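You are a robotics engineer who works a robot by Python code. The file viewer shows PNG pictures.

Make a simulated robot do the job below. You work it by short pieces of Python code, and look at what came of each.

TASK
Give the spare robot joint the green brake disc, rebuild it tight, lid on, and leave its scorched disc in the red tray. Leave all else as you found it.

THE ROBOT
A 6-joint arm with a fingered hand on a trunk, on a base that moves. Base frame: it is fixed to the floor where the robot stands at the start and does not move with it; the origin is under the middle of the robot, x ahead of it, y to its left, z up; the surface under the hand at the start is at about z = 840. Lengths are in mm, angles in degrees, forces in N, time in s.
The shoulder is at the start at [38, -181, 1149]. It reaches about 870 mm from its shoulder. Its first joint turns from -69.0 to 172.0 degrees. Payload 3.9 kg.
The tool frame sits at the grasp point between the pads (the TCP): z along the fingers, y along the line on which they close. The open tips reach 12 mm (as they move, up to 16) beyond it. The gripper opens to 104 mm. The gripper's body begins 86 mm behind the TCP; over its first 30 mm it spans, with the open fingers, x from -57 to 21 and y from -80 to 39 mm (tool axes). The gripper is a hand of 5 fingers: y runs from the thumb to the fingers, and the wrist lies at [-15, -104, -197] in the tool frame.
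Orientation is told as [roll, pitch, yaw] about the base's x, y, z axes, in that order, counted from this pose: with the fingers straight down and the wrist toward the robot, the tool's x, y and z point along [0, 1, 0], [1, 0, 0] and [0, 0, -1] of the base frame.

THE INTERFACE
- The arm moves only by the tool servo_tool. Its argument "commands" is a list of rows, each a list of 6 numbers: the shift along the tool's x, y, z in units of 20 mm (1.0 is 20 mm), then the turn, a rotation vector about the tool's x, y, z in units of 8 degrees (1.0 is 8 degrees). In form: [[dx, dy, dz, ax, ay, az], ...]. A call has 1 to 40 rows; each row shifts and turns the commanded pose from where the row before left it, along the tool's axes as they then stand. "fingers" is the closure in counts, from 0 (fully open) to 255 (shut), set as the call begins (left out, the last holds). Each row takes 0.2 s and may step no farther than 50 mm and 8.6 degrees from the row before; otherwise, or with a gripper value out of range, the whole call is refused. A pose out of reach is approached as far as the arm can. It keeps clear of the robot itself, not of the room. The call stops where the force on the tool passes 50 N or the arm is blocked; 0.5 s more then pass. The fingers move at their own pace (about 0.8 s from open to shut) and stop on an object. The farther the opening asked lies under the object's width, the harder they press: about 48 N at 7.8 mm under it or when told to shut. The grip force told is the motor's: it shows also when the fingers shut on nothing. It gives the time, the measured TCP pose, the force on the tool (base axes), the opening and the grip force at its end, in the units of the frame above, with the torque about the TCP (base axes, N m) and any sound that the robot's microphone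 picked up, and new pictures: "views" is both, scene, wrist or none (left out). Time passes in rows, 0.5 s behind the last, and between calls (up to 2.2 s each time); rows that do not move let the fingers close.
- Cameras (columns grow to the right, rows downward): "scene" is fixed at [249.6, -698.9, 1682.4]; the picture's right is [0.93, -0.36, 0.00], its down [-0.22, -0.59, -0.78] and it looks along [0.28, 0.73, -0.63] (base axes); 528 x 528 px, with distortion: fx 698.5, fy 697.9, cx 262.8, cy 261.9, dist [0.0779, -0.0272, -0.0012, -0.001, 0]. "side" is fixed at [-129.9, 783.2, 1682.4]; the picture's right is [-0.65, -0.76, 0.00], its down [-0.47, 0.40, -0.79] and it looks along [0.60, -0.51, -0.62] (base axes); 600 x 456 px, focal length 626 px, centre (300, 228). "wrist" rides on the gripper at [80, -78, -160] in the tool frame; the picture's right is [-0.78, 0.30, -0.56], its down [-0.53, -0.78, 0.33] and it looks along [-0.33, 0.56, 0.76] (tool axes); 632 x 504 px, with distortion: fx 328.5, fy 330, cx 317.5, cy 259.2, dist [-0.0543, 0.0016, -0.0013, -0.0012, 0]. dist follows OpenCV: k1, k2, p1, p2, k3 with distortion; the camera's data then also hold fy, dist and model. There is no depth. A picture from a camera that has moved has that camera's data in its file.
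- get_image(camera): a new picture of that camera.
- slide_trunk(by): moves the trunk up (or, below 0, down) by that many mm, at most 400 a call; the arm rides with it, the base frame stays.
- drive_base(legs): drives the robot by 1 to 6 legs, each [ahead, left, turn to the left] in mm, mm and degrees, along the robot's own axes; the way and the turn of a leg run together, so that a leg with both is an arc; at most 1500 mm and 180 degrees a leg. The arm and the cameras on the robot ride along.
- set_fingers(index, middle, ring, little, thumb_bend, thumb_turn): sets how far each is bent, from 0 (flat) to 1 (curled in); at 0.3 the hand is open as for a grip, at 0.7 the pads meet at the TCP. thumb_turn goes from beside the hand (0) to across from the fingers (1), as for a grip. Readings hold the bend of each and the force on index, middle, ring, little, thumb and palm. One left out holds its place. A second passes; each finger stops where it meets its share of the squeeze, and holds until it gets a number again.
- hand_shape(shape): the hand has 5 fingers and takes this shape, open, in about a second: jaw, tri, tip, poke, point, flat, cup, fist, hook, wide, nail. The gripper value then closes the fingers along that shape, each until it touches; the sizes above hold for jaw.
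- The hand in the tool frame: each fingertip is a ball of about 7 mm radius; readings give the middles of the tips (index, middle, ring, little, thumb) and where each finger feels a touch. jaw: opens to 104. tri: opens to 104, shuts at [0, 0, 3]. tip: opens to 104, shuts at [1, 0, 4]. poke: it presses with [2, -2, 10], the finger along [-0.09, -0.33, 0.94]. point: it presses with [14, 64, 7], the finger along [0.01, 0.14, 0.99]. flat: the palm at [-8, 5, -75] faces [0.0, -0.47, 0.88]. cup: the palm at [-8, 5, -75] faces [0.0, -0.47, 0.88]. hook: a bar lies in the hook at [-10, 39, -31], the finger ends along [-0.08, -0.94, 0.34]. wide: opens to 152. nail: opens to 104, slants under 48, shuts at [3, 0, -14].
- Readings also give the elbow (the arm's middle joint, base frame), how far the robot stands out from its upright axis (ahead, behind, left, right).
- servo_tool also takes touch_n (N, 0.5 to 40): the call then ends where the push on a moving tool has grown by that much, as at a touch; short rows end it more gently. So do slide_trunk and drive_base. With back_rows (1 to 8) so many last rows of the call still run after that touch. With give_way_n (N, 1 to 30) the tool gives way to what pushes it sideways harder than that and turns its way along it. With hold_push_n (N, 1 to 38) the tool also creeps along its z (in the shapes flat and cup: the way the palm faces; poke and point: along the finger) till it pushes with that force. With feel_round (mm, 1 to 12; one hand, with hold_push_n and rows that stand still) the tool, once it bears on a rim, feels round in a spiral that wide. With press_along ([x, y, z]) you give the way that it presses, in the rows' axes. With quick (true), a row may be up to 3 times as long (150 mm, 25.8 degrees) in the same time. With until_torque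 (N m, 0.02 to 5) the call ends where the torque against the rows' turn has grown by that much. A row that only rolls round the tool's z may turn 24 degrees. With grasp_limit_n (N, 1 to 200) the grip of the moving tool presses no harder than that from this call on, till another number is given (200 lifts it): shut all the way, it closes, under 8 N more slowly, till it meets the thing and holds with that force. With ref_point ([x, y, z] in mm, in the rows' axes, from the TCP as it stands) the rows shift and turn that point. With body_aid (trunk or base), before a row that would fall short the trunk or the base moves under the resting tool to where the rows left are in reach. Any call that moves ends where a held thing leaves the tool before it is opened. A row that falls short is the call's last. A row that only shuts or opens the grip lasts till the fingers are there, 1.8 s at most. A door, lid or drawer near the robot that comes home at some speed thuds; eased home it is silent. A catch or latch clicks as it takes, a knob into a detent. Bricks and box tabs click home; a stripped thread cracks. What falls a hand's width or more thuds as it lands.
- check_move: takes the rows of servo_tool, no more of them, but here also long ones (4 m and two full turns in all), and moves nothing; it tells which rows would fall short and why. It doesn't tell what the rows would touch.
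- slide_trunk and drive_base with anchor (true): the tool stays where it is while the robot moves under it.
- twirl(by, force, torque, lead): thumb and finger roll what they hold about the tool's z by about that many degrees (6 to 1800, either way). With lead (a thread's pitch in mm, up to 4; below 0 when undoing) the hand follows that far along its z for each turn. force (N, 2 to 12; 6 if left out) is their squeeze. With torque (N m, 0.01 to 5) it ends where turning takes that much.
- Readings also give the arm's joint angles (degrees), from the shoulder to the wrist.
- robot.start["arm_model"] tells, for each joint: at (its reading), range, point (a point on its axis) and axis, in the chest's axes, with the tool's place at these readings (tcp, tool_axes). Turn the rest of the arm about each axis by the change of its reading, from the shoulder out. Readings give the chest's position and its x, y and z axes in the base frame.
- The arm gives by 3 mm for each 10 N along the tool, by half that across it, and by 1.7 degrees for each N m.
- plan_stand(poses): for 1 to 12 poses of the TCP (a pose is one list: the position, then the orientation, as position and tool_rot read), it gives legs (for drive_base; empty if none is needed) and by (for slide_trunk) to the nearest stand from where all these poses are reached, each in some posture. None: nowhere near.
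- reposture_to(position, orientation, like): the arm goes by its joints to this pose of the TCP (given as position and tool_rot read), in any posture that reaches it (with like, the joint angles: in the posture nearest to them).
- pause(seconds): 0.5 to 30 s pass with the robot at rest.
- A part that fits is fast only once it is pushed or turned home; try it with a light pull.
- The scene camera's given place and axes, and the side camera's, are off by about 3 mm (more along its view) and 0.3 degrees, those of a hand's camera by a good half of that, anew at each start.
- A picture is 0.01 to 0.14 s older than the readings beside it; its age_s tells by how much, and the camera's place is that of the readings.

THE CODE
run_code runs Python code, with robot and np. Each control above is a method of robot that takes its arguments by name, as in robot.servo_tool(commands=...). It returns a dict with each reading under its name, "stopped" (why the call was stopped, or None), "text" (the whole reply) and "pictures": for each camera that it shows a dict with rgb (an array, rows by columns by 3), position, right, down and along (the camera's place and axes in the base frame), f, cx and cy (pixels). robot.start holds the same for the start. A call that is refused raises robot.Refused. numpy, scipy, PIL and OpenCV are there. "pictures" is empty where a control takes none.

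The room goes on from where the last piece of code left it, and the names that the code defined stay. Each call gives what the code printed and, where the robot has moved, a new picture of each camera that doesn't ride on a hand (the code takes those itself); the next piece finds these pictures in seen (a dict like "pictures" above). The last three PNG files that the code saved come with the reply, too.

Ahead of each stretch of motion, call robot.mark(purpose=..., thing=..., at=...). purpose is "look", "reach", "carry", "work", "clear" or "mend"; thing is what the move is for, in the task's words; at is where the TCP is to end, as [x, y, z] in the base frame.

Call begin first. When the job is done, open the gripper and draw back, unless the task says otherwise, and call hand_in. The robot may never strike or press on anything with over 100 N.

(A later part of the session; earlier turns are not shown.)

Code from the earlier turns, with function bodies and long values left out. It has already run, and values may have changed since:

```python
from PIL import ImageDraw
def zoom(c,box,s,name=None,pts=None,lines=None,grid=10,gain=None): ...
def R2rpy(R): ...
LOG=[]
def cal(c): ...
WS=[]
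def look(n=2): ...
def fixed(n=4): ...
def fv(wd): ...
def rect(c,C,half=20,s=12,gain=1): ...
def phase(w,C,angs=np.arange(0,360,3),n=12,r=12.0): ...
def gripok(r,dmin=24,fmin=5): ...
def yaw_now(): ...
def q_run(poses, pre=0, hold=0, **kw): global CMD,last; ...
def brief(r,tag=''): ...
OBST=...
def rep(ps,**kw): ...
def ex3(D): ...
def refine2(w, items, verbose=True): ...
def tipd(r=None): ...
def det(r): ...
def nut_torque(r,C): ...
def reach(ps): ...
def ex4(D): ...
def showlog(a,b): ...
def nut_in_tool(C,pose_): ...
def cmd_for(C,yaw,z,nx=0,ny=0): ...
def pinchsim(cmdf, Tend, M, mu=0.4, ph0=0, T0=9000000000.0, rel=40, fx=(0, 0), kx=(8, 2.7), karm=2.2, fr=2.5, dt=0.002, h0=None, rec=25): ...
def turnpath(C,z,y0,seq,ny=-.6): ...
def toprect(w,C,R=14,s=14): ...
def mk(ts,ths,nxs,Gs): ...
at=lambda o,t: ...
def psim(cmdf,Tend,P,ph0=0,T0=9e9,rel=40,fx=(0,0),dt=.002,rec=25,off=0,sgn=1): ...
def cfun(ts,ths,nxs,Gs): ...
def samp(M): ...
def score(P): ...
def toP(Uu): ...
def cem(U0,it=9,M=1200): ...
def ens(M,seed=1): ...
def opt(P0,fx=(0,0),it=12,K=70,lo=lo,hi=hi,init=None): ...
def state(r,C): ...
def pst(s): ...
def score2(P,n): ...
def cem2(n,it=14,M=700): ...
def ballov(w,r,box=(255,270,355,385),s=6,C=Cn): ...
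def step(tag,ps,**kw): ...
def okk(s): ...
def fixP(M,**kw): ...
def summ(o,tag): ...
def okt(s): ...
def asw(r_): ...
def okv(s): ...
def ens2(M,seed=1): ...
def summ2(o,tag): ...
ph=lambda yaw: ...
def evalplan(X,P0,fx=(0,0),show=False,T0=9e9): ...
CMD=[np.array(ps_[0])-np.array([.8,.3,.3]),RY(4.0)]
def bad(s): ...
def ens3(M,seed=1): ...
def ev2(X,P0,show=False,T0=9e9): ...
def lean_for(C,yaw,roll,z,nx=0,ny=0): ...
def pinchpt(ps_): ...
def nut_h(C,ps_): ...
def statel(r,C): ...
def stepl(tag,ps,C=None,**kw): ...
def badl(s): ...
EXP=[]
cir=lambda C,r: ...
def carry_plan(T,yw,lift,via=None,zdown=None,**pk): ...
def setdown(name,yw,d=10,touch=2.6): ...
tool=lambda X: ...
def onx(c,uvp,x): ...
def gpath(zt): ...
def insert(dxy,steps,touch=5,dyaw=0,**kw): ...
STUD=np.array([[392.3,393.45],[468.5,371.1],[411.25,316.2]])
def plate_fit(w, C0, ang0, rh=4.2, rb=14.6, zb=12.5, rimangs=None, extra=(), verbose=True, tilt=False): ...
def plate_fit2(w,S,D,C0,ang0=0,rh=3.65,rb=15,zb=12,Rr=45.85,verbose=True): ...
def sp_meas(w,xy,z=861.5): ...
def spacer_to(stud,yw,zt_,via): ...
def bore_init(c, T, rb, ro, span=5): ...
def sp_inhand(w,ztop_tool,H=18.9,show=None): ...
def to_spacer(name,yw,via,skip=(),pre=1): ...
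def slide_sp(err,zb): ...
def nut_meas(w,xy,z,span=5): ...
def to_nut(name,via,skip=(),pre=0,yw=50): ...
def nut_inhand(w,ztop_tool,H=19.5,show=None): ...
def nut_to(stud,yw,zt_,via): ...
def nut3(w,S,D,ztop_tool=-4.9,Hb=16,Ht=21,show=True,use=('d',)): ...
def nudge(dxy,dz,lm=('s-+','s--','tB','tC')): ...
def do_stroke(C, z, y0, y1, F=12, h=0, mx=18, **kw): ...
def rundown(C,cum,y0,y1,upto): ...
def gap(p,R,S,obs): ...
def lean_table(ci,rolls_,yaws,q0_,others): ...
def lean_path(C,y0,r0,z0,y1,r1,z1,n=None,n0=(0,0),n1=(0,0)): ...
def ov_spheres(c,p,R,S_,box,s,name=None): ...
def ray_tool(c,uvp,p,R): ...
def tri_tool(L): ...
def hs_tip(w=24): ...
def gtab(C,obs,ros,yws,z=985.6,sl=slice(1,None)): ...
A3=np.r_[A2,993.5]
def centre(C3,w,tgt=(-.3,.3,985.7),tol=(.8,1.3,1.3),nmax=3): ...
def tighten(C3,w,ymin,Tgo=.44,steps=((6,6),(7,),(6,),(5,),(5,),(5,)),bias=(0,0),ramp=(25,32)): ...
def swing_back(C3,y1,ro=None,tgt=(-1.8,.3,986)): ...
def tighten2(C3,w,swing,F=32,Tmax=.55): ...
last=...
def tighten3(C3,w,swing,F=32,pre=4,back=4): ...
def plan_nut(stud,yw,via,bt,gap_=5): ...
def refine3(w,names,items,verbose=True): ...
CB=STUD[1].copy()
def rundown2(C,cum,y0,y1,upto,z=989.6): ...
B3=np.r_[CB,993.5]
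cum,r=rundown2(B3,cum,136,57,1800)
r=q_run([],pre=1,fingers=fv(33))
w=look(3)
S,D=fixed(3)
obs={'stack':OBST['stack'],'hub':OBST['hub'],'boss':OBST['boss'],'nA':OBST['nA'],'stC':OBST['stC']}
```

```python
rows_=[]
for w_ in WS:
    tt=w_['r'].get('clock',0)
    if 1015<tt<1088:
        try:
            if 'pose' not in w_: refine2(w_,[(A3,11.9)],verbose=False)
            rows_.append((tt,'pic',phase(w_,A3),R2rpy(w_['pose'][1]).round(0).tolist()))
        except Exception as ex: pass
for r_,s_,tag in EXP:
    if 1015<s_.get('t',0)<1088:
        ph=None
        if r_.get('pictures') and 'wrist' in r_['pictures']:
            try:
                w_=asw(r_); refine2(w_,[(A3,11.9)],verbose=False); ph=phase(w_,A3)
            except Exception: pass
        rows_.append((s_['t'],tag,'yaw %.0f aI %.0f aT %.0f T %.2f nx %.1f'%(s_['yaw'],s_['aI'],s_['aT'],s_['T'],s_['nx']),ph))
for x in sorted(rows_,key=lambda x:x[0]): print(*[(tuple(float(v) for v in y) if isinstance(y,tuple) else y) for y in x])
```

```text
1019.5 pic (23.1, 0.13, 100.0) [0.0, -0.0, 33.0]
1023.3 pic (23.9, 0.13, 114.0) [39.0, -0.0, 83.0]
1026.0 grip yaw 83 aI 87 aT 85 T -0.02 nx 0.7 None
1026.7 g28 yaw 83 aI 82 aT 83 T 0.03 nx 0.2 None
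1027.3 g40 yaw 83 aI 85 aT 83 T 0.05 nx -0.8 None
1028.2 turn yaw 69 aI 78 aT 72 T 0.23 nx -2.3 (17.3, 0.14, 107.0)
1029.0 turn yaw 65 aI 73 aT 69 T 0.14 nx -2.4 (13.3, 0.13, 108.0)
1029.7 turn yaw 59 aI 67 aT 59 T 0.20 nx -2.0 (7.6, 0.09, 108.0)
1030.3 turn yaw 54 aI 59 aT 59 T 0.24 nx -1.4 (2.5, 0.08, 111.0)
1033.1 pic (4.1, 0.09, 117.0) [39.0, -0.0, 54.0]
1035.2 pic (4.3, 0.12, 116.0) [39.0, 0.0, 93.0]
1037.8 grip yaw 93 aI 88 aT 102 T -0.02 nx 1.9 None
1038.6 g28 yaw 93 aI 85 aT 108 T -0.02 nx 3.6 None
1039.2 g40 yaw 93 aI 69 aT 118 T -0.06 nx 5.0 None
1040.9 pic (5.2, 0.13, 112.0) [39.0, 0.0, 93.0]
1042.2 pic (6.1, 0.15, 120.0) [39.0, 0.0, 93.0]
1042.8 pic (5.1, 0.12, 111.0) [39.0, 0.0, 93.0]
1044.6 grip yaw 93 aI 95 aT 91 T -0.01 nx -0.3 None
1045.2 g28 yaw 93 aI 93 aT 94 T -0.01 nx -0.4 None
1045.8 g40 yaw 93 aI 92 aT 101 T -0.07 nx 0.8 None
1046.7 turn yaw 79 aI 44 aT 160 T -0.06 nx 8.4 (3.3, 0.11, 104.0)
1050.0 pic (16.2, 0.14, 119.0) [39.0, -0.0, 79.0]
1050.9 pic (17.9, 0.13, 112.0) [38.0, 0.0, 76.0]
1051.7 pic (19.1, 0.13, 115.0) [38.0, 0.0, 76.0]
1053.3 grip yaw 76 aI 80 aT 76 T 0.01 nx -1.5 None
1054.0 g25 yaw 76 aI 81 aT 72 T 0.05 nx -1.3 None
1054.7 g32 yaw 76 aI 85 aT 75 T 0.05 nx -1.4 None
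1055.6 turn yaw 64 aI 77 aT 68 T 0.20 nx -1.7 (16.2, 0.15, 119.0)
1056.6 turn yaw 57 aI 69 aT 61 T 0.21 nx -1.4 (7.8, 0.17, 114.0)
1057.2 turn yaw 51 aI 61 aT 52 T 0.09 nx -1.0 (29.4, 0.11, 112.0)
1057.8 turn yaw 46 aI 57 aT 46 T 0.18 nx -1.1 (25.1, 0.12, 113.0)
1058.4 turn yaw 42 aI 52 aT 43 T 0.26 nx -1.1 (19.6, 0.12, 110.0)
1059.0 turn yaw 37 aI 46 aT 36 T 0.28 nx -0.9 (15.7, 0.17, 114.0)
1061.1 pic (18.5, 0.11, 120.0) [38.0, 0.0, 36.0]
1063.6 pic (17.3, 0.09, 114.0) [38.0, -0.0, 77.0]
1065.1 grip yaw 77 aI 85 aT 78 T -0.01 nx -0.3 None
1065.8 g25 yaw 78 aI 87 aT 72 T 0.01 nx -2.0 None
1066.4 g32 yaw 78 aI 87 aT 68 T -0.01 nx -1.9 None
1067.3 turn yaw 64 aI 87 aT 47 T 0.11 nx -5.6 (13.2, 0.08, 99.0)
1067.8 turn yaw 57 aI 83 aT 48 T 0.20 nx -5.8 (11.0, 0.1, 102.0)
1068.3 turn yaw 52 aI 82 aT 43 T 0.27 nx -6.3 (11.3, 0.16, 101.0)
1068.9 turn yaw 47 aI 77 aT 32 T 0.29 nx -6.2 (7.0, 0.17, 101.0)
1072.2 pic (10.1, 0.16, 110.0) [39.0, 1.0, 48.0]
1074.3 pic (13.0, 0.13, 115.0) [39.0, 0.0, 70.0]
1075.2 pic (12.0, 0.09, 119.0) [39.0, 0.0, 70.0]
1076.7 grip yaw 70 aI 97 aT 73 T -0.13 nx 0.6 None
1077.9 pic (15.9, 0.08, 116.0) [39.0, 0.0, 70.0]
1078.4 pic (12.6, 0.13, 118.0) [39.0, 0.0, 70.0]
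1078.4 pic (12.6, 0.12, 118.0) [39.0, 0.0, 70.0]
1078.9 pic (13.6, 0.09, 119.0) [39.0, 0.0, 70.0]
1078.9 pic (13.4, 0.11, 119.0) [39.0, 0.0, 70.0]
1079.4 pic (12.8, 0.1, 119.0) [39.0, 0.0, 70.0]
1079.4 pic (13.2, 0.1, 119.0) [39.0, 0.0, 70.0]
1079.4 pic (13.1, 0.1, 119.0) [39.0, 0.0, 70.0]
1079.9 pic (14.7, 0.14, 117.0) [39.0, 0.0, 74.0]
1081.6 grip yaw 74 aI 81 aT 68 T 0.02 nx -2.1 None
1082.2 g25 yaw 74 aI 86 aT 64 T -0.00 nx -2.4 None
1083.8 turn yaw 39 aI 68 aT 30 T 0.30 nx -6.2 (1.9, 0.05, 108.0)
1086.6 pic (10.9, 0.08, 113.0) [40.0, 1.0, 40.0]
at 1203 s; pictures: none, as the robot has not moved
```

```python
refine2(w,[(B3,11.9),(A3,11.9)]); CMD[0]=w['pose'][0].copy(); CMD[1]=w['pose'][1].copy(); nh=nut_h(B3,CMD); print(nh,phase(w,B3))
ps=lean_path(B3,57,0,nh[2],97.5,33,985.7,n0=nh[:2],n1=(-.8,.1)); ok=reach(ps); print(ok); pr=rep(ps,S=np.delete(hs_tip(33),[0,4],0)); print(pr[-1])
if ok[0] and pr[:,4].min()>25:
    robot.mark(purpose='work',thing='brass nut: tighten',at=[float(x) for x in ps[-1][0]])
    r=q_run(ps,hold=1,fingers=fv(32)); brief(r,'lean')
    w=look(3); refine2(w,[(B3,11.9),(A3,11.9)]); print(nut_h(B3,w['pose']),phase(w,B3))
    zoom(cal(w),(200,220,420,420),4,'w1.png',grid=20,lines=[cir(B3,11.9)],gain=.8)
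```

```text
refine n 2 d [-0.2  1.   0.2  0.   0.  -0. ] res 0.9551329393199077 pose [468.5 371.4 991.6] [ 0.3  0.1 57.1]
[ -0.5  -0.2 988.3] (np.float64(7.5), np.float64(0.17), np.int64(116))
(True, 'every row is in reach')
rows 10 margin 11.0 smin 42.0 dq 9.0 [(18.4, 'hub', [468.0, 371.0, 991.0]), (18.6, 'stack', [470.0, 371.0, 988.0]), (44.2, 'stC', [468.0, 371.0, 991.0]), (57.0, 'nA', [468.0, 371.0, 991.0])]
[ 470.  371.  988.   11.   42.    8.   46.   27.   51.   67. -104.  -42.]
lean t1206.5 p[469.5, 371.1, 987.2] yaw97.6 F[0.4, -0.8, 0.4] Mz0.0 ff0.1,0.0 i[-0.3 23.3  4.1] th[  0. -25.   3.] 
  refine n 2 d [-0.7  1.4  0.2 -0.  -0.  -0. ] res 0.9430420451089309 pose [468.7 372.  987.7] [33.1  0.  97.6]
[ -1.7  -0.9 985.1] (np.float64(6.7), np.float64(0.11), np.int64(117))
at 1207 s; pictures: scene, side, w1.png
```

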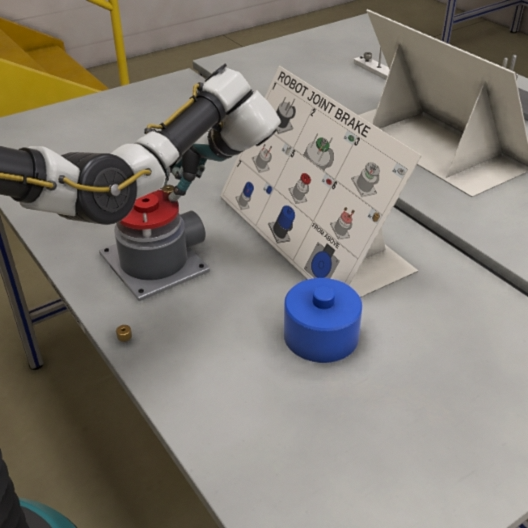

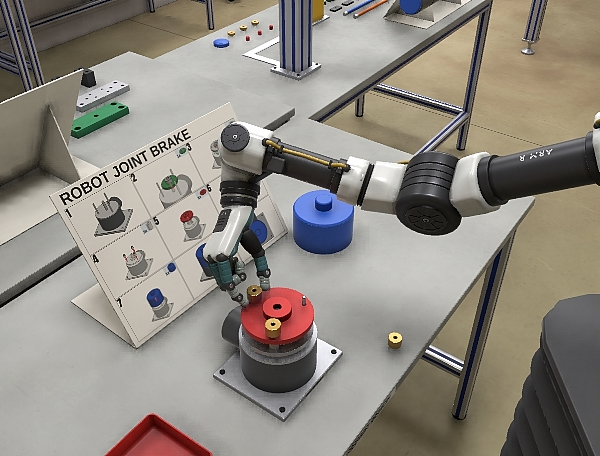

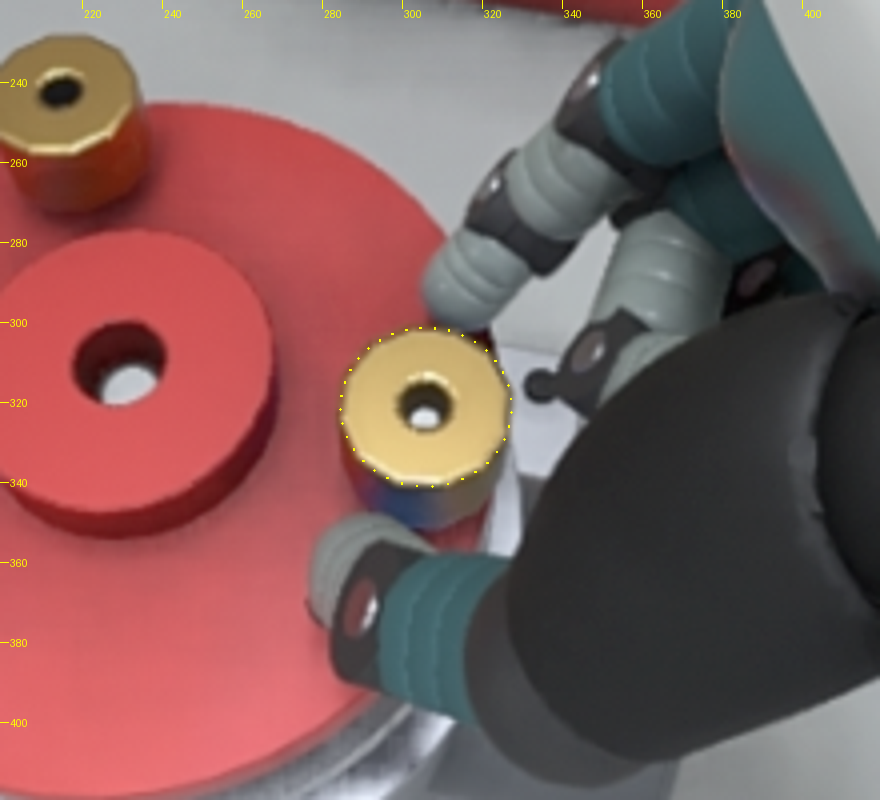

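```python
refine2(w,[(B3,11.9)]); print(nut_h(B3,w['pose']))
w,ok=centre(B3,w,tgt=(-1.0,0,985.6),tol=(.8,1.3,1.3),nmax=2); print(ok,nut_h(B3,CMD))
if ok: w,s=tighten3(B3,w,41)
```

```text
refine n 1 d [-0.7  1.2  0.5 -0.  -0.  -0. ] res 0.8628069698551957 pose [468.7 371.9 988. ] [33.1  0.  97.6]
[ -1.8  -0.7 985.4]
True [ -0.8   0.1 985.7]
t=1208.2 yaw=97.5 T=-0.02 nx=-2.7 ny=-0.6 aI=106.3 aT=91.6 e=-2.1 zI=983.8 zT=984.6 rI=15.8 rT=16.6 Fx=2.4 Fy=0.5 Fz=-0.9 g=16.6 fI=15.8 fT=14.9
t=1208.9 yaw=97.5 T=-0.06 nx=-2.7 ny=-0.5 aI=112.7 aT=85.3 e=-3.8 zI=984.9 zT=984.9 rI=15.7 rT=16.7 Fx=4.5 Fy=0.5 Fz=-0.9 g=24.7 fI=23.0 fT=22.4
open t1210.3 p[470.1, 371.4, 987.1] yaw97.5 F[-1.4, -0.11, -0.63] Mz-0.01 ff0.0,0.1 i[ 0.9 23.9  4.4] th[ -0.4 -23.8   3.3] 
  refine n 1 d [-1.5  0.4  0.3 -0.  -0.  -0. ] res 0.6439638741976849 pose [468.5 371.3 988. ] [33.1 -0.  97.5]
before 6.8 after (np.float64(6.3), np.float64(0.15), np.int64(118)) [ -2.   -0.2 985.4]
at 1210 s; pictures: scene, side
```

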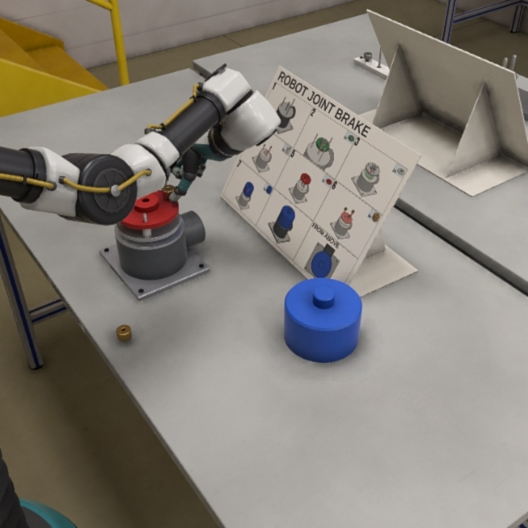

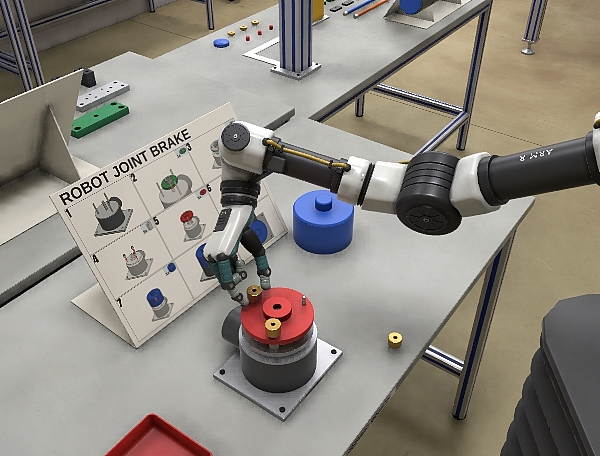

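```python
def which(p): return int(np.argmin(np.hypot(*(STUD-np.array(p)[:2]).T)))
rows_=[]; ts=[s_.get('t') or r_['clock'] for r_,s_,tag in EXP]; print(len(EXP),min(ts))
for w_ in WS:
    tt=w_['r'].get('clock',0)
    if min(ts)-10<tt<800 and any(0<x-tt<4 for x in ts):
        try:
            k=which(w_['r']['position']); C_=np.r_[STUD[k],993.5]; w2=dict(w_); w2.pop('pose',None); refine2(w2,[(C_,11.9)],verbose=False)
            rows_.append((tt,'PIC','ABC'[k],phase(w2,C_)))
        except Exception as ex: pass
for r_,s_,tag in EXP:
    if r_['clock']<800:
        rows_.append((r_['clock'],tag,'roll %.0f'%r_['tool_rot'][0],' '.join('%s %.2f'%(k,s_[k]) if k=='T' else '%s %.0f'%(k,s_[k]) for k in ('yaw','aI','aT','T','nx','g','zI','zT') if k in s_)))
for x in sorted(rows_,key=lambda x:x[0]): print(*[(tuple(float(v) for v in y) if isinstance(y,tuple) else y) for y in x])
im=rect(cal(w),B3,half=16,s=24); dr=ImageDraw.Draw(im); ph=phase(w,B3)[0]
for k in range(12):
    a=np.radians(ph+30*k); dr.line([384+13*24*np.cos(a),384-13*24*np.sin(a),384+15*24*np.cos(a),384-15*24*np.sin(a)],fill=(0,255,0))
im.save('w1.png')
```

```text
41 577.2
575.5 PIC C (16.1, 0.19, 120.0)
577.2 grip roll 55 yaw -12 aI -5 aT -14 T -0.05 nx -0 g 16 zI 983 zT 985
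577.8 g28 roll 55 yaw -12 aI -9 aT -14 T -0.03 nx -1 g 28 zI 983 zT 985
578.5 g40 roll 55 yaw -12 aI -8 aT -4 T -0.05 nx 0 g 40 zI 985 zT 985
579.7 turn roll 55 yaw 12 aI 5 aT 11 T -0.31 nx 1 g 40 zI 982 zT 985
580.6 turn roll 55 yaw 29 aI 26 aT 35 T -0.12 nx 1 g 40 zI 984 zT 985
at 1210 s; pictures: w1.png
```

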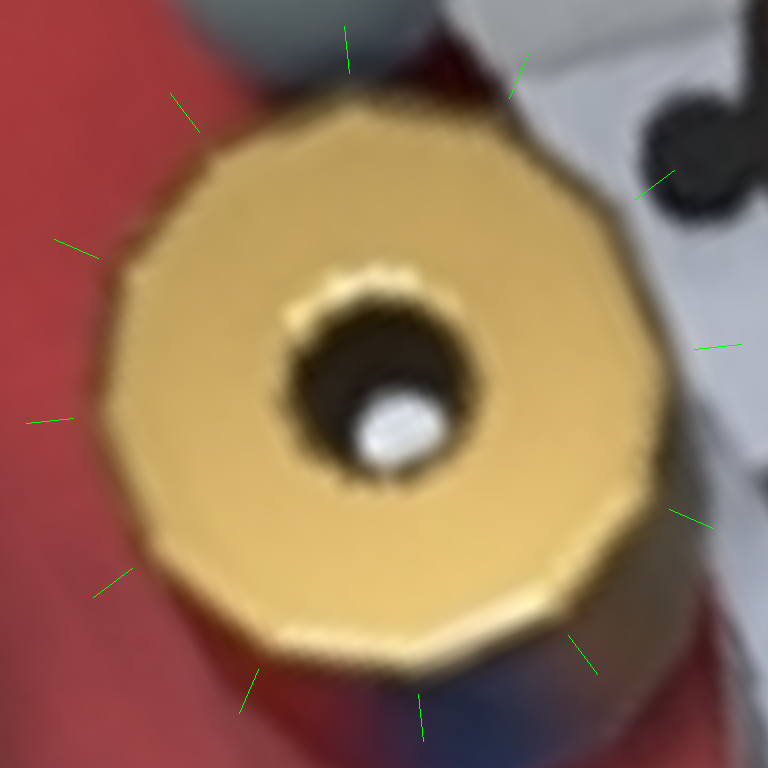

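```python
w,ok=centre(B3,w,tgt=(-.4,0,985.6),tol=(.7,1.3,1.3),nmax=3); print(ok,nut_h(B3,CMD),nut_h(B3,w['pose']))
if ok: w,s=tighten3(B3,w,41)
```

```text
centred [ -0.8   0.6 986.4]
True [  0.8   0.3 985.9] [ -0.8   0.6 986.4]
t=1212.4 yaw=97.5 T=0.02 nx=0.5 ny=0.0 aI=99.2 aT=103.6 e=0.6 zI=984.8 zT=985.7 rI=15.4 rT=16.9 Fx=-0.1 Fy=4.0 Fz=0.2 g=16.1 fI=16.5 fT=13.5
t=1213.0 yaw=97.5 T=0.10 nx=0.7 ny=0.7 aI=98.4 aT=107.6 e=1.3 zI=984.8 zT=986.0 rI=14.9 rT=16.2 Fx=0.1 Fy=2.3 Fz=-0.1 g=25.3 fI=25.2 fT=22.7
t=1214.7 yaw=56.6 T=0.18 nx=3.9 ny=0.3 aI=42.0 aT=104.5 e=8.7 zI=987.7 zT=986.6 rI=16.8 rT=16.3 Fx=-6.4 Fy=2.5 Fz=-0.3 g=32.1 fI=29.8 fT=29.7
      [29.8, 0.1, 0.0, 0.0, 29.7, 0.1] [-0.08, 0.0, 0.16]
open t1217.1 p[473.2, 368.4, 989.2] yaw56.6 F[3.52, -0.99, -0.46] Mz-0.01 ff0.0,0.0 i[ 0.  22.6  3.6] th[ -0.1 -23.5   3.1] 
  at peak (np.float64(27.7), np.float64(0.12), np.int64(107))
  refine n 1 d [-1.5  0.5  0.1 -0.  -0.   0. ] res 0.7797748075883452 pose [471.4 367.7 989.8] [32.8 -0.1 56.6]
before 7.6 after (np.float64(25.4), np.float64(0.13), np.int64(105)) [  2.3   1.2 987.1]
at 1217 s; pictures: scene, side
```

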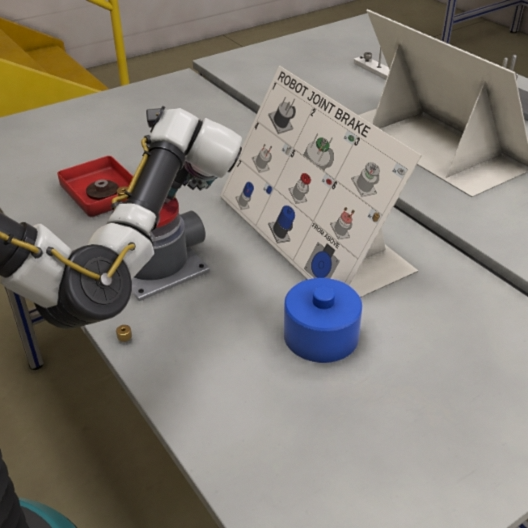

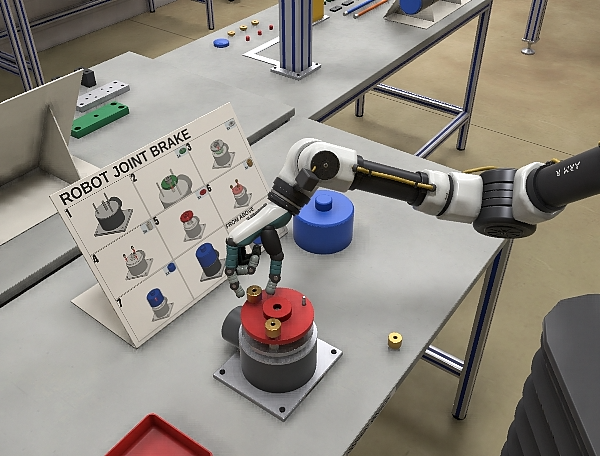

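```python
rows_=[]
firm=[r_ for r_ in LOG if r_.get('clock',0)<600 and r_['grip_force']>17 and r_.get('shape') in('tip','nail','tri','jaw') and 975<r_['position'][2]<1000 and np.hypot(*(STUD-np.array(r_['position'])[:2]).T).min()<15]
ts=[r_['clock'] for r_ in firm]; print(len(firm))
for w_ in WS:
    tt=w_['r'].get('clock',0)
    if tt<600 and any(-3<x-tt<6 for x in ts):
        try:
            k=which(w_['r']['position']); C_=np.r_[STUD[k],993.5]; w2=dict(w_); w2.pop('pose',None); refine2(w2,[(C_,11.9)],verbose=False)
            rows_.append((tt,'   PIC','ABC'[k],phase(w2,C_)))
        except Exception as ex: pass
for r_ in firm:
    k=which(r_['position']); s_=statel(r_,np.r_[STUD[k],993.5])
    rows_.append((r_['clock'],'ABC'[k],r_['shape'],'roll %.0f'%r_['tool_rot'][0],' '.join('%s %.2f'%(k,s_[k]) if k=='T' else '%s %.0f'%(k,s_[k]) for k in ('yaw','aI','aT','T','nx','g','zI','zT','rI','rT') if k in s_),str(r_['stopped'])[:30]))
for x in sorted(rows_,key=lambda x:x[0]): print(*[(tuple(float(v) for v in y) if isinstance(y,tuple) else y) for y in x])
```

```text
40
149.4    PIC A (13.2, 0.19, 79.0)
151.9    PIC A (13.9, 0.18, 110.0)
153.4    PIC A (8.7, 0.06, 100.0)
153.4 A tip roll 0 yaw 30 aI 30 aT 28 T -0.01 nx -0 g 35 zI 985 zT 987 rI 13 rT 16 None
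154.9    PIC A (13.9, 0.13, 75.0)
154.9 A tip roll -0 yaw 50 aI 43 aT 36 T -0.20 nx 1 g 35 zI 985 zT 987 rI 12 rT 16 None
156.1    PIC A (21.4, 0.15, 83.0)
156.1 A tip roll -0 yaw 69 aI 70 aT 51 T -0.32 nx 0 g 35 zI 984 zT 987 rI 13 rT 16 None
158.2    PIC A (24.2, 0.12, 77.0)
158.2 A tip roll 1 yaw 93 aI 142 aT -50 T -0.03 nx -9 g 44 zI 986 zT 999 rI 14 rT 37 stopped in row 6: the held thi
170.6    PIC A (24.8, 0.12, 93.0)
171.6    PIC A (30.0, 0.11, 63.0)
171.6 A tri roll 0 yaw 38 aI 93 aT -135 T -0.02 nx -1 g 35 zI 996 zT 1015 rI 12 rT 34 stopped in row 3: the held thi
173.9    PIC A (20.5, 0.16, 120.0)
177.2    PIC A (20.4, 0.13, 106.0)
177.2 A tip roll 0 yaw 30 aI 23 aT 34 T -0.00 nx 1 g 33 zI 985 zT 988 rI 16 rT 15 None
178.7    PIC A (25.0, 0.11, 103.0)
178.7 A tip roll 0 yaw 65 aI 58 aT 65 T -0.01 nx 2 g 32 zI 986 zT 988 rI 15 rT 17 None
452.9    PIC C (13.4, 0.19, 120.0)
455.4    PIC C (15.1, 0.16, 115.0)
457.0    PIC C (14.6, 0.15, 115.0)
457.8    PIC C (14.3, 0.13, 119.0)
457.8 C tip roll 0 yaw -2 aI -11 aT 0 T -0.07 nx 1 g 22 zI 982 zT 983 rI 15 rT 17 None
459.8    PIC C (17.5, 0.15, 88.0)
459.8 C tip roll -1 yaw 32 aI 1 aT 153 T -0.07 nx 10 g 22 zI 982 zT 991 rI 16 rT 18 None
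464.5    PIC C (14.7, 0.14, 118.0)
464.5    PIC C (14.9, 0.14, 118.0)
466.9    PIC C (15.3, 0.23, 108.0)
466.9    PIC C (15.4, 0.24, 109.0)
466.9 C tip roll -0 yaw -36 aI -56 aT 13 T -0.13 nx 7 g 42 zI 984 zT 985 rI 16 rT 16 None
469.9    PIC C (14.0, 0.17, 112.0)
473.2    PIC C (14.5, 0.12, 113.0)
475.3 C tip roll -0 yaw 3 aI -10 aT -12 T -0.17 nx 4 g 32 zI 984 zT 985 rI 16 rT 14 None
476.2 C tip roll -0 yaw 20 aI 8 aT -4 T -0.35 nx 3 g 43 zI 984 zT 986 rI 16 rT 16 None
478.8    PIC C (13.1, 0.14, 114.0)
478.8    PIC C (13.0, 0.14, 114.0)
480.3    PIC C (15.3, 0.13, 117.0)
482.1 C tip roll -0 yaw -6 aI -1 aT -52 T -0.04 nx -2 g 35 zI 985 zT 985 rI 16 rT 16 None
482.8    PIC C (14.1, 0.13, 94.0)
484.2    PIC C (13.9, 0.1, 116.0)
486.0 C tip roll -0 yaw -30 aI -54 aT 0 T -0.12 nx 5 g 35 zI 987 zT 987 rI 16 rT 16 None
487.1    PIC C (14.8, 0.12, 117.0)
508.5    PIC C (13.9, 0.16, 118.0)
511.0    PIC C (14.9, 0.17, 117.0)
512.4 C tri roll 0 yaw -39 aI -18 aT -43 T 0.20 nx -3 g 29 zI 983 zT 985 rI 15 rT 17 None
513.3 C tri roll 0 yaw -23 aI 7 aT -45 T -0.22 nx -0 g 23 zI 985 zT 986 rI 18 rT 16 None
514.3 C tri roll -0 yaw -6 aI 22 aT 0 T -0.21 nx 2 g 23 zI 984 zT 987 rI 16 rT 15 None
515.2 C tri roll -0 yaw 11 aI 34 aT 99 T -0.10 nx 5 g 18 zI 987 zT 994 rI 16 rT 18 None
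517.1    PIC C (17.6, 0.13, 111.0)
533.9    PIC C (15.8, 0.14, 114.0)
538.3 C tip roll -0 yaw -9 aI -11 aT -6 T -0.10 nx 3 g 21 zI 986 zT 986 rI 15 rT 17 None
539.1 C tip roll -0 yaw -3 aI -17 aT -6 T -0.08 nx 3 g 26 zI 985 zT 986 rI 15 rT 17 None
539.5 C tip roll -0 yaw -2 aI -5 aT -14 T -0.18 nx 0 g 30 zI 985 zT 986 rI 15 rT 17 None
540.2 C tip roll -0 yaw 0 aI -1 aT -13 T -0.22 nx -0 g 28 zI 985 zT 986 rI 15 rT 17 None
540.7 C tip roll -0 yaw 2 aI 1 aT -6 T -0.23 nx 0 g 27 zI 987 zT 988 rI 16 rT 15 None
541.3 C tip roll -0 yaw 7 aI 10 aT -6 T -0.34 nx -1 g 27 zI 986 zT 986 rI 16 rT 16 None
541.9 C tip roll 0 yaw 12 aI 50 aT -9 T -0.14 nx -8 g 29 zI 987 zT 987 rI 16 rT 16 None
543.7    PIC C (14.1, 0.1, 107.0)
545.4    PIC C (15.9, 0.17, 114.0)
548.3 C tip roll -0 yaw -30 aI -37 aT -30 T -0.10 nx 2 g 21 zI 985 zT 986 rI 17 rT 16 None
548.8 C tip roll -0 yaw -21 aI -42 aT -2 T -0.17 nx 5 g 29 zI 986 zT 986 rI 16 rT 17 None
551.0    PIC C (16.4, 0.09, 109.0)
555.3    PIC C (15.5, 0.18, 116.0)
558.7 C tri roll -1 yaw 4 aI 38 aT -138 T -0.03 nx -3 g 46 zI 982 zT 991 rI 20 rT 20 None
559.9    PIC C (24.5, 0.11, 43.0)
561.6    PIC C (18.6, 0.11, 113.0)
564.3    PIC C (16.3, 0.14, 115.0)
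566.6 C tip roll 0 yaw -14 aI -19 aT -10 T 0.08 nx 1 g 26 zI 981 zT 983 rI 14 rT 16 None
567.2 C tip roll -0 yaw -14 aI -9 aT -15 T 0.00 nx -1 g 37 zI 983 zT 985 rI 15 rT 15 None
568.1 C tip roll 0 yaw 3 aI -20 aT 0 T -0.04 nx 5 g 37 zI 981 zT 983 rI 16 rT 16 None
568.6 C tip roll -0 yaw 4 aI -18 aT 1 T -0.14 nx 5 g 37 zI 981 zT 983 rI 15 rT 16 None
569.3 C tip roll -0 yaw 7 aI -4 aT -3 T -0.24 nx 3 g 37 zI 982 zT 984 rI 15 rT 17 None
569.8 C tip roll -0 yaw 8 aI 7 aT -9 T -0.30 nx -0 g 37 zI 982 zT 984 rI 16 rT 16 None
570.3 C tip roll -0 yaw 13 aI 15 aT -6 T -0.37 nx -1 g 37 zI 981 zT 983 rI 16 rT 16 None
570.9 C tip roll 0 yaw 17 aI 57 aT -4 T -0.19 nx -8 g 37 zI 984 zT 985 rI 15 rT 15 None
571.9    PIC C (18.7, 0.13, 102.0)
575.5    PIC C (16.1, 0.19, 120.0)
577.8 C tip roll 55 yaw -12 aI -9 aT -14 T -0.03 nx -1 g 28 zI 983 zT 985 rI 16 rT 15 None
578.5 C tip roll 55 yaw -12 aI -7 aT -4 T -0.04 nx 0 g 40 zI 985 zT 985 rI 15 rT 15 None
579.7 C tip roll 55 yaw 12 aI 5 aT 11 T -0.31 nx 1 g 40 zI 982 zT 985 rI 15 rT 16 None
580.6 C tip roll 55 yaw 29 aI 27 aT 35 T -0.12 nx 1 g 40 zI 984 zT 985 rI 16 rT 15 None
583.0    PIC C (21.8, 0.16, 120.0)
583.0    PIC C (21.9, 0.16, 120.0)
at 1217 s; pictures: none, as the robot has not moved
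```

```python
base={'stopped','text','clock','position','tool_rot','ft_force','moment','grip_width','grip_force','shape','bend','finger forces','fingertips','joint angles','elbow','trunk travel left (down, up)','robot x, y, heading','stands out','chest position','chest axes','pictures','arm_model','touch','mean force','stops so far'}
for r_ in LOG:
    ex={k:v for k,v in r_.items() if k not in base}
    if ex or 'roll' in r_.get('text','').replace('tool_rot',''): print(r_.get('clock'),r_.get('shape'),r_.get('position'),ex,r_.get('stopped'), r_['text'].split('\n')[0][:200])
obs={'stack':OBST['stack'],'hub':OBST['hub'],'boss':OBST['boss'],'nA':OBST['nA'],'stC':OBST['stC']}
gtab(CB,obs,[55,50,45,-45,-50,-55],[150,140,130,120,110,100,90,80,70,60,50])
y_from=57; q0_=np.array(last['joint angles'])
lean_table(1,[50,55,-45,-55],[150,140,130,120,110,100,90,80,70,60,50],q0_,{'nA':OBST['nA'],'stC':OBST['stC']})
```

```text
[385.9, 395.8, 987.5] {"joints allow a turn about the tool's z of": [70.0, -120.0]} None clock: 1086.6
1090.7 tip [320.3, 217.1, 882.7] {"joints allow a turn about the tool's z of": [30.0, -120.0]} None clock: 1090.7
1092.0 tip [320.0, 216.1, 859.0] {"joints allow a turn about the tool's z of": [30.0, -120.0]} None clock: 1092.0
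1093.4 tip [320.0, 215.9, 858.8] {"joints allow a turn about the tool's z of": [30.0, -120.0]} None clock: 1093.4
1097.7 tip [469.5, 373.9, 1008.3] {"joints allow a turn about the tool's z of": [180.0, -10.0]} None clock: 1097.7
1100.2 tip [469.2, 371.5, 993.5] {"joints allow a turn about the tool's z of": [190.0, -10.0], 'stopped in row 10': "the force on the tool changed by as much as was asked; the commanded pose now lies on the row's line, as far along as the tool got"} stopped in row 10: the force on the tool changed by as much as was asked; the commanded pose now lies on the row's line, as far along as the tool got clock: 1100.2
1102.6 tip [469.4, 372.4, 993.2] {"joints allow a turn about the tool's z of": [120.0, -80.0]} None clock: 1102.6
1105.0 tip [468.8, 371.2, 993.4] {"joints allow a turn about the tool's z of": [190.0, 0.0]} None clock: 1105.0
1107.7 tip [469.0, 371.6, 993.1] {"joints allow a turn about the tool's z of": [110.0, -80.0]} None clock: 1107.7
1110.8 tip [468.2, 371.6, 991.8] {"joints allow a turn about the tool's z of": [190.0, 0.0]} None clock: 1110.8
1113.8 tip [468.5, 370.7, 993.2] {"joints allow a turn about the tool's z of": [110.0, -80.0]} None clock: 1113.8
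1117.2 tip [468.6, 372.1, 991.5] {"joints allow a turn about the tool's z of": [190.0, 0.0]} None clock: 1117.2
1119.9 tip [468.9, 371.7, 991.5] {"joints allow a turn about the tool's z of": [110.0, -80.0]} None clock: 1119.9
1122.5 tip [468.9, 371.8, 993.8] {"joints allow a turn about the tool's z of": [190.0, 0.0]} None clock: 1122.5
1125.0 tip [468.6, 371.8, 993.9] {"joints allow a turn about the tool's z of": [110.0, -80.0]} None clock: 1125.0
1127.7 tip [468.0, 371.9, 992.9] {"joints allow a turn about the tool's z of": [190.0, 0.0]} None clock: 1127.7
1130.0 tip [469.9, 371.9, 991.8] {"joints allow a turn about the tool's z of": [110.0, -80.0]} None clock: 1130.0
1132.7 tip [468.2, 372.5, 992.1] {"joints allow a turn about the tool's z of": [190.0, 0.0]} None clock: 1132.7
1135.1 tip [469.8, 372.2, 991.9] {"joints allow a turn about the tool's z of": [110.0, -80.0]} None clock: 1135.1
1137.7 tip [470.1, 370.3, 994.0] {"joints allow a turn about the tool's z of": [190.0, 0.0]} None clock: 1137.7
1140.0 tip [468.7, 370.9, 991.8] {"joints allow a turn about the tool's z of": [110.0, -80.0]} None clock: 1140.0
1142.5 tip [468.7, 370.8, 991.9] {"joints allow a turn about the tool's z of": [190.0, 0.0]} None clock: 1142.5
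1145.2 tip [469.2, 370.4, 991.8] {"joints allow a turn about the tool's z of": [110.0, -80.0]} None clock: 1145.2
1147.8 tip [469.0, 371.6, 993.6] {"joints allow a turn about the tool's z of": [190.0, 0.0]} None clock: 1147.8
1150.5 tip [469.0, 371.4, 993.4] {"joints allow a turn about the tool's z of": [110.0, -80.0]} None clock: 1150.5
1153.0 tip [467.8, 371.9, 993.2] {"joints allow a turn about the tool's z of": [190.0, 0.0]} None clock: 1153.0
1155.5 tip [469.7, 374.0, 993.3] {"joints allow a turn about the tool's z of": [110.0, -80.0]} None clock: 1155.5
1158.0 tip [469.1, 370.6, 992.3] {"joints allow a turn about the tool's z of": [190.0, 0.0]} None clock: 1158.0
1160.5 tip [469.0, 370.9, 992.2] {"joints allow a turn about the tool's z of": [110.0, -80.0]} None clock: 1160.5
1162.9 tip [468.5, 372.4, 993.5] {"joints allow a turn about the tool's z of": [190.0, 0.0]} None clock: 1162.9
1165.7 tip [468.7, 372.1, 993.6] {"joints allow a turn about the tool's z of": [110.0, -80.0]} None clock: 1165.7
1168.2 tip [468.0, 372.3, 992.2] {"joints allow a turn about the tool's z of": [190.0, 0.0]} None clock: 1168.2
1170.8 tip [470.2, 370.4, 993.2] {"joints allow a turn about the tool's z of": [110.0, -80.0]} None clock: 1170.8
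1173.4 tip [469.4, 371.3, 993.7] {"joints allow a turn about the tool's z of": [190.0, 0.0]} None clock: 1173.4
1176.0 tip [467.8, 371.5, 992.4] {"joints allow a turn about the tool's z of": [110.0, -80.0]} None clock: 1176.0
1178.5 tip [467.7, 371.4, 990.7] {"joints allow a turn about the tool's z of": [190.0, -10.0]} None clock: 1178.5
1181.0 tip [469.6, 370.5, 990.8] {"joints allow a turn about the tool's z of": [120.0, -80.0]} None clock: 1181.0
1186.0 tip [469.4, 370.8, 991.1] {"joints allow a turn about the tool's z of": [190.0, -10.0]} None clock: 1186.0
1188.9 tip [467.9, 370.9, 991.1] {"joints allow a turn about the tool's z of": [120.0, -80.0]} None clock: 1188.9
1191.5 tip [467.6, 372.3, 992.1] {"joints allow a turn about the tool's z of": [190.0, -10.0]} None clock: 1191.5
1194.3 tip [468.5, 370.7, 990.9] {"joints allow a turn about the tool's z of": [110.0, -80.0]} None clock: 1194.3
1196.8 tip [468.2, 370.7, 991.3] {"joints allow a turn about the tool's z of": [190.0, -10.0]} None clock: 1196.8
1202.1 tip [468.9, 371.2, 990.9] {"joints allow a turn about the tool's z of": [120.0, -80.0], 'stopped in row 8': 'the torque grew by the amount asked; the commanded pose is now the measured one'} stopped in row 8: the torque grew by the amount asked; the commanded pose is now the measured one clock: 1202.1
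1203.5 tip [468.5, 370.6, 991.2] {"joints allow a turn about the tool's z of": [120.0, -80.0]} None clock: 1203.5
1206.5 tip [469.5, 371.1, 987.2] {"joints allow a turn about the tool's z of": [110.0, -10.0]} None clock: 1206.5
1208.2 tip [467.8, 371.6, 987.4] {"joints allow a turn about the tool's z of": [110.0, -10.0]} None clock: 1208.2
1208.9 tip [467.8, 371.5, 987.3] {"joints allow a turn about the tool's z of": [110.0, -10.0]} None clock: 1208.9
1210.3 tip [470.1, 371.4, 987.1] {"joints allow a turn about the tool's z of": [110.0, -10.0]} None clock: 1210.3
1210.8 tip [472.1, 371.4, 988.2] {"joints allow a turn about the tool's z of": [110.0, -10.0]} None clock: 1210.8
1212.4 tip [471.0, 371.4, 988.8] {"joints allow a turn about the tool's z of": [110.0, -10.0]} None clock: 1212.4
1213.0 tip [471.3, 370.8, 988.2] {"joints allow a turn about the tool's z of": [110.0, -10.0]} None clock: 1213.0
1214.7 tip [473.3, 367.6, 990.5] {"joints allow a turn about the tool's z of": [80.0, -70.0]} None clock: 1214.7
1217.1 tip [473.2, 368.4, 989.2] {"joints allow a turn about the tool's z of": [80.0, -70.0]} None clock: 1217.1
55 150:14.8stack0 140:14.8stack0 130:14.8stack0 120:14.8stack0 110:14.9stack0 100:15.4stack0 90:16.1stack0 80:16.9stack0 70:17.5stack3 60:17.5stack3 50:17.5stack3
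50 150:15.2hub0 140:15.7stack0 130:15.7stack0 120:15.7stack0 110:15.8stack0 100:16.1stack0 90:16.8stack0 80:17.5stack0 70:18.3stack0 60:18.9stack0 50:18.6hub3
45 150:14.8hub0 140:16.6stack0 130:16.6stack0 120:16.6stack0 110:16.6stack0 100:16.9stack0 90:17.4stack0 80:18.1stack0 70:18.8stack0 60:19.4stack0 50:18.4hub3
-45 150:1.7hub0 140:2.0hub0 130:3.7hub0 120:6.6hub0 110:10.3hub0 100:12.2hub3 90:9.2hub3 80:7.4hub3 70:7.1hub3 60:7.1hub3 50:7.1hub3
-50 150:0.6hub0 140:0.8hub0 130:2.3hub0 120:5.3hub0 110:9.2hub0 100:10.4hub3 90:7.3hub3 80:5.7hub3 70:5.5hub3 60:5.5hub3 50:5.5hub3
-55 150:-0.5hub0 140:-0.5hub0 130:1.0hub0 120:4.1hub0 110:8.1hub0 100:8.6hub3 90:5.4hub3 80:3.9hub3 70:3.9hub3 60:3.9hub3 50:3.9hub3
roll 50: 150:-- 140:-- 130:-- 120:-- 110:-- 100:-- 90:-- 80:m18/s32/g6st 70:m29/s54/g6st 60:m41/s66/g6st 50:m53/s69/g3hu 
roll 55: 150:-- 140:-- 130:-- 120:-- 110:-- 100:-- 90:-- 80:-- 70:m26/s46/g6st 60:m40/s61/g6st 50:m53/s66/g3hu 
roll -45: 150:m45/s82/g2hu 140:m39/s73/g2hu 130:m34/s70/g4hu 120:m31/s73/g6st 110:m29/s77/g6st 100:m29/s83/g6st 90:m31/s88/g6st 80:m24/s88/g6st 70:m20/s85/g6st 60:m16/s84/g6hu 50:m15/s87/g3hu 
roll -55: 150:m44/s69/g-1hu 140:m37/s59/g-1hu 130:m32/s60/g1hu 120:m29/s69/g5hu 110:m29/s79/g6st 100:m30/s86/g6st 90:m27/s85/g6hu 80:m20/s76/g4hu 70:m16/s71/g4hu 60:m14/s73/g4hu 50:m13/s80/g2hu
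at 1217 s; pictures: none, as the robot has not moved
```

```python
for r_ in LOG:
    ex={k:v for k,v in r_.items() if k not in base and not k.startswith('joints allow') and not k.startswith('stopped in row')}
    if ex: print(r_.get('clock'),r_.get('shape'),r_.get('position'),ex)
print(nut_h(B3,CMD),R2rpy(CMD[1]))
for ro,y1 in ((-50,115.5),(-55,115.5)):
    nh=nut_h(B3,CMD); ps=lean_path(B3,56.5,33,nh[2],y1,ro,986,n0=nh[:2],n1=(0,.1)); n=len(ps)
    ps2=[lean_for(B3,y,ro,986) for y in np.arange(y1-8,54,-8)]
    print(ro,reach(ps+ps2)); pr=rep(ps+ps2,S=np.delete(hs_tip(33),[0,4],0)); print(pr[n-1],pr[-1])
```

```text
21.4 tri [422.0, 359.3, 1027.9] {'heard': 'pop'}
95.9 tip [394.8, 393.0, 995.1] {'fingers rolled': -360.0, 'strokes': 6}
149.4 tip [393.5, 388.5, 1003.9] {'fingers rolled': -190.0, 'strokes': 3}
[  0.8   0.3 985.9] [33.   0.  56.5]
-50 (False, "would fall short: row 23 (row 23: the arm would meet the robot's body; short by 0.0 mm and 4.0 degrees; another posture of the arm reaches the last pose; with b")
rows 24 margin 15.0 smin 74.0 dq 13.0 [(5.9, 'hub', [466.0, 372.0, 988.0]), (13.5, 'stack', [466.0, 370.0, 988.0]), (14.3, 'nA', [466.0, 370.0, 988.0]), (24.5, 'stC', [466.0, 371.0, 988.0])]
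[466. 370. 988.  29.  74.   3.  -2.  27. 115.  37. -52. -72.] [466. 372. 988.  15.  79.  10.  10.  -8.  97. -44. -59. -23.]
-55 (False, "would fall short: row 23, 24, 25 (row 23: the arm would meet the robot's body; short by 1.0 mm and 8.0 degrees; another posture of the arm reaches the last pose")
rows 25 margin 14.0 smin 71.0 dq 14.0 [(4.3, 'hub', [466.0, 372.0, 988.0]), (11.3, 'nA', [466.0, 370.0, 988.0]), (12.4, 'stack', [466.0, 372.0, 988.0]), (20.4, 'stC', [466.0, 371.0, 988.0])]
[466. 370. 988.  29.  74.   4.  -4.  26. 115.  35. -46. -75.] [466. 372. 988.  14.  73.  10.   9.  -9.  94. -51. -55. -20.]
at 1217 s; pictures: scene, side
```

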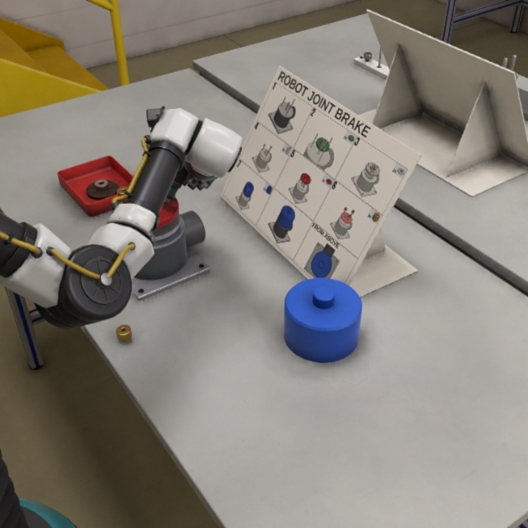

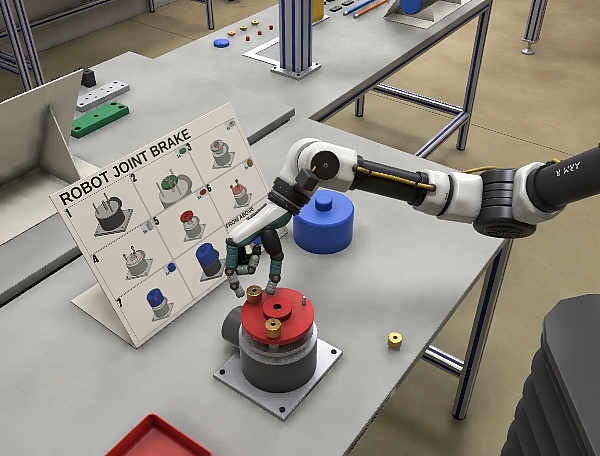

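```python
def tighten4(C3,w,swing,F=32,pre=4):
    ro,_,y0=R2rpy(CMD[1]); nh=nut_h(C3,CMD); ph0=phase(w,C3)[0]; w_=None
    s=stepl('grip',[],C=C3,pre=pre,fingers=fv(5),grasp_limit_n=17); pst(s); ok=not badl(s) and -4.5<s['e']<.9
    if ok:
        n=int(np.ceil(swing/8.3)); ps=[lean_for(C3,y0-swing*(i+1)/n,ro,nh[2],nh[0],nh[1]) for i in range(n)]
        s=stepl('turn',ps,C=C3,pre=2,fingers=fv(5),grasp_limit_n=F,views='wrist'); pst(s); w_=asw(last); print('    ',last.get('heard',''),last['finger forces'],last['moment'])
    r=q_run([],pre=1,fingers=fv(32)); brief(r,'open')
    if w_:
        try: refine2(w_,[(C3,11.9)],verbose=False); print('  at peak',phase(w_,C3))
        except Exception as ex: print(ex)
    w=look(3); refine2(w,[(C3,11.9)]); print('before',ph0,'after',phase(w,C3),nut_h(C3,w['pose'])); return w,s
w=swing_back(B3,95,36,tgt=(-1.0,.1,985.6))
w,ok=centre(B3,w,tgt=(-1.8,0,985.6),tol=(.9,1.3,1.3),nmax=2); print(ok,nut_h(B3,CMD),nut_h(B3,w['pose']))
if ok: w,s=tighten4(B3,w,39)
```

```text
back t1220.2 p[470.4, 371.6, 989.0] yaw95.1 F[-0.2, -0.9, -0.5] Mz0.0 ff0.0,0.1 i[ 0.  22.6  3.6] th[ -0.1 -23.5   3.1] 
  refine n 1 d [-1.1  0.5  0.4 -0.  -0.  -0. ] res 0.6319993038482608 pose [469.3 371.4 989.5] [35.9 -0.  95.1]
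[ -1.4  -0.3 987. ] (np.float64(23.1), np.float64(0.17), np.int64(115))
  centred [ -2.4  -0.3 984.5]
True [ -1.4   0.4 984.2] [ -2.4  -0.3 984.5]
t=1222.7 yaw=94.8 T=-0.01 nx=-0.0 ny=0.7 aI=107.8 aT=97.8 e=-1.4 zI=984.6 zT=983.7 rI=14.9 rT=18.5 Fx=-2.0 Fy=-1.2 Fz=0.5 g=16.5 fI=13.6 fT=14.6
t=1224.5 yaw=56.3 T=0.16 nx=-5.7 ny=0.7 aI=77.5 aT=32.2 e=-6.3 zI=984.2 zT=985.5 rI=16.2 rT=16.2 Fx=7.1 Fy=-1.4 Fz=0.7 g=32.1 fI=25.9 fT=25.6
      [25.9, 0.1, 0.0, 0.0, 25.6, 0.0] [0.02, -0.06, 0.16]
open t1226.1 p[467.4, 371.5, 987.1] yaw56.3 F[-0.76, 1.12, 0.43] Mz0.06 ff0.0,0.0 i[-0.1 24.2  3.8] th[ -1.3 -23.4   1.9] 
  at peak (np.float64(3.6), np.float64(0.17), np.int64(118))
  refine n 1 d [-0.9  0.3  0.1 -0.  -0.   0. ] res 0.5778065100800437 pose [466.1 371.6 987.1] [36.2 -0.2 56.3]
before 23.8 after (np.float64(5.3), np.float64(0.11), np.int64(116)) [ -4.4   0.9 984.6]
at 1226 s; pictures: scene, side
```

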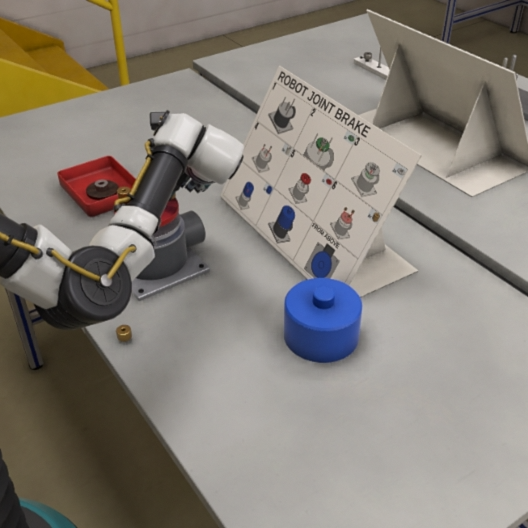

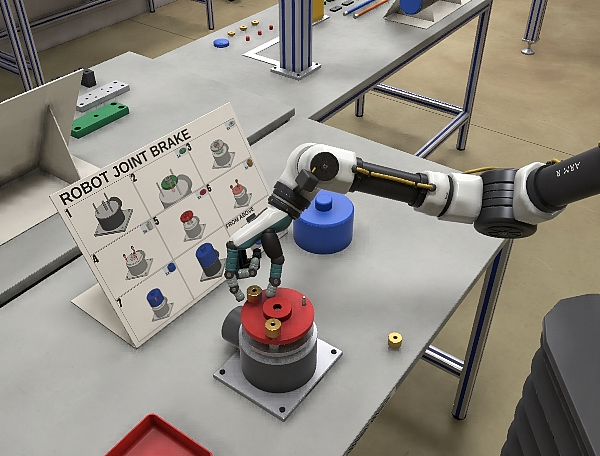

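```python
w=swing_back(B3,95,36,tgt=(-1.0,.1,985.2))
w,ok=centre(B3,w,tgt=(-1.7,0,985.4),tol=(1.0,1.6,1.8),nmax=2); print(ok,nut_h(B3,CMD),nut_h(B3,w['pose']))
if ok: w,s=tighten4(B3,w,39)
```

```text
back t1228.4 p[472.0, 370.3, 988.5] yaw95.1 F[0.1, 0.7, 1.2] Mz0.02 ff0.1,0.1 i[-0.2 22.6  4.1] th[ -0.2 -24.    3. ] 
  refine n 1 d [-1.6  0.8  0.5 -0.  -0.  -0. ] res 0.8201848494666463 pose [469.4 371.2 988.5] [35.9  0.1 95.1]
[ -1.2  -0.  986. ] (np.float64(5.0), np.float64(0.1), np.int64(119))
True [ -1.    0.1 985.2] [ -1.2  -0.  986. ]
t=1230.0 yaw=94.8 T=-0.11 nx=0.9 ny=-0.2 aI=98.9 aT=96.6 e=-0.3 zI=987.3 zT=986.7 rI=16.0 rT=15.7 Fx=-2.3 Fy=-0.7 Fz=-0.3 g=17.3 fI=14.8 fT=14.8
t=1231.8 yaw=56.6 T=0.31 nx=-2.6 ny=3.3 aI=73.1 aT=79.4 e=0.9 zI=988.8 zT=986.1 rI=14.9 rT=16.9 Fx=3.5 Fy=-1.1 Fz=0.1 g=31.9 fI=36.0 fT=36.3
      [36.0, 0.0, 0.1, 0.0, 36.3, 0.0] [-0.21, 0.06, 0.32]
open t1233.8 p[470.8, 370.4, 989.1] yaw56.2 F[-0.64, -0.32, 0.37] Mz0.0 ff0.0,0.0 i[ 0.4 23.4  3.5] th[  0.  -24.2   2.9] 
  at peak (np.float64(1.6), np.float64(0.15), np.int64(110))
  refine n 1 d [-1.2  0.2  0.  -0.  -0.   0. ] res 0.6760898455619164 pose [468.9 370.4 989.1] [36.  -0.1 56.2]
before 5.0 after (np.float64(3.4), np.float64(0.1), np.int64(116)) [ -1.5   0.4 986.6]
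at 1234 s; pictures: scene, side
```

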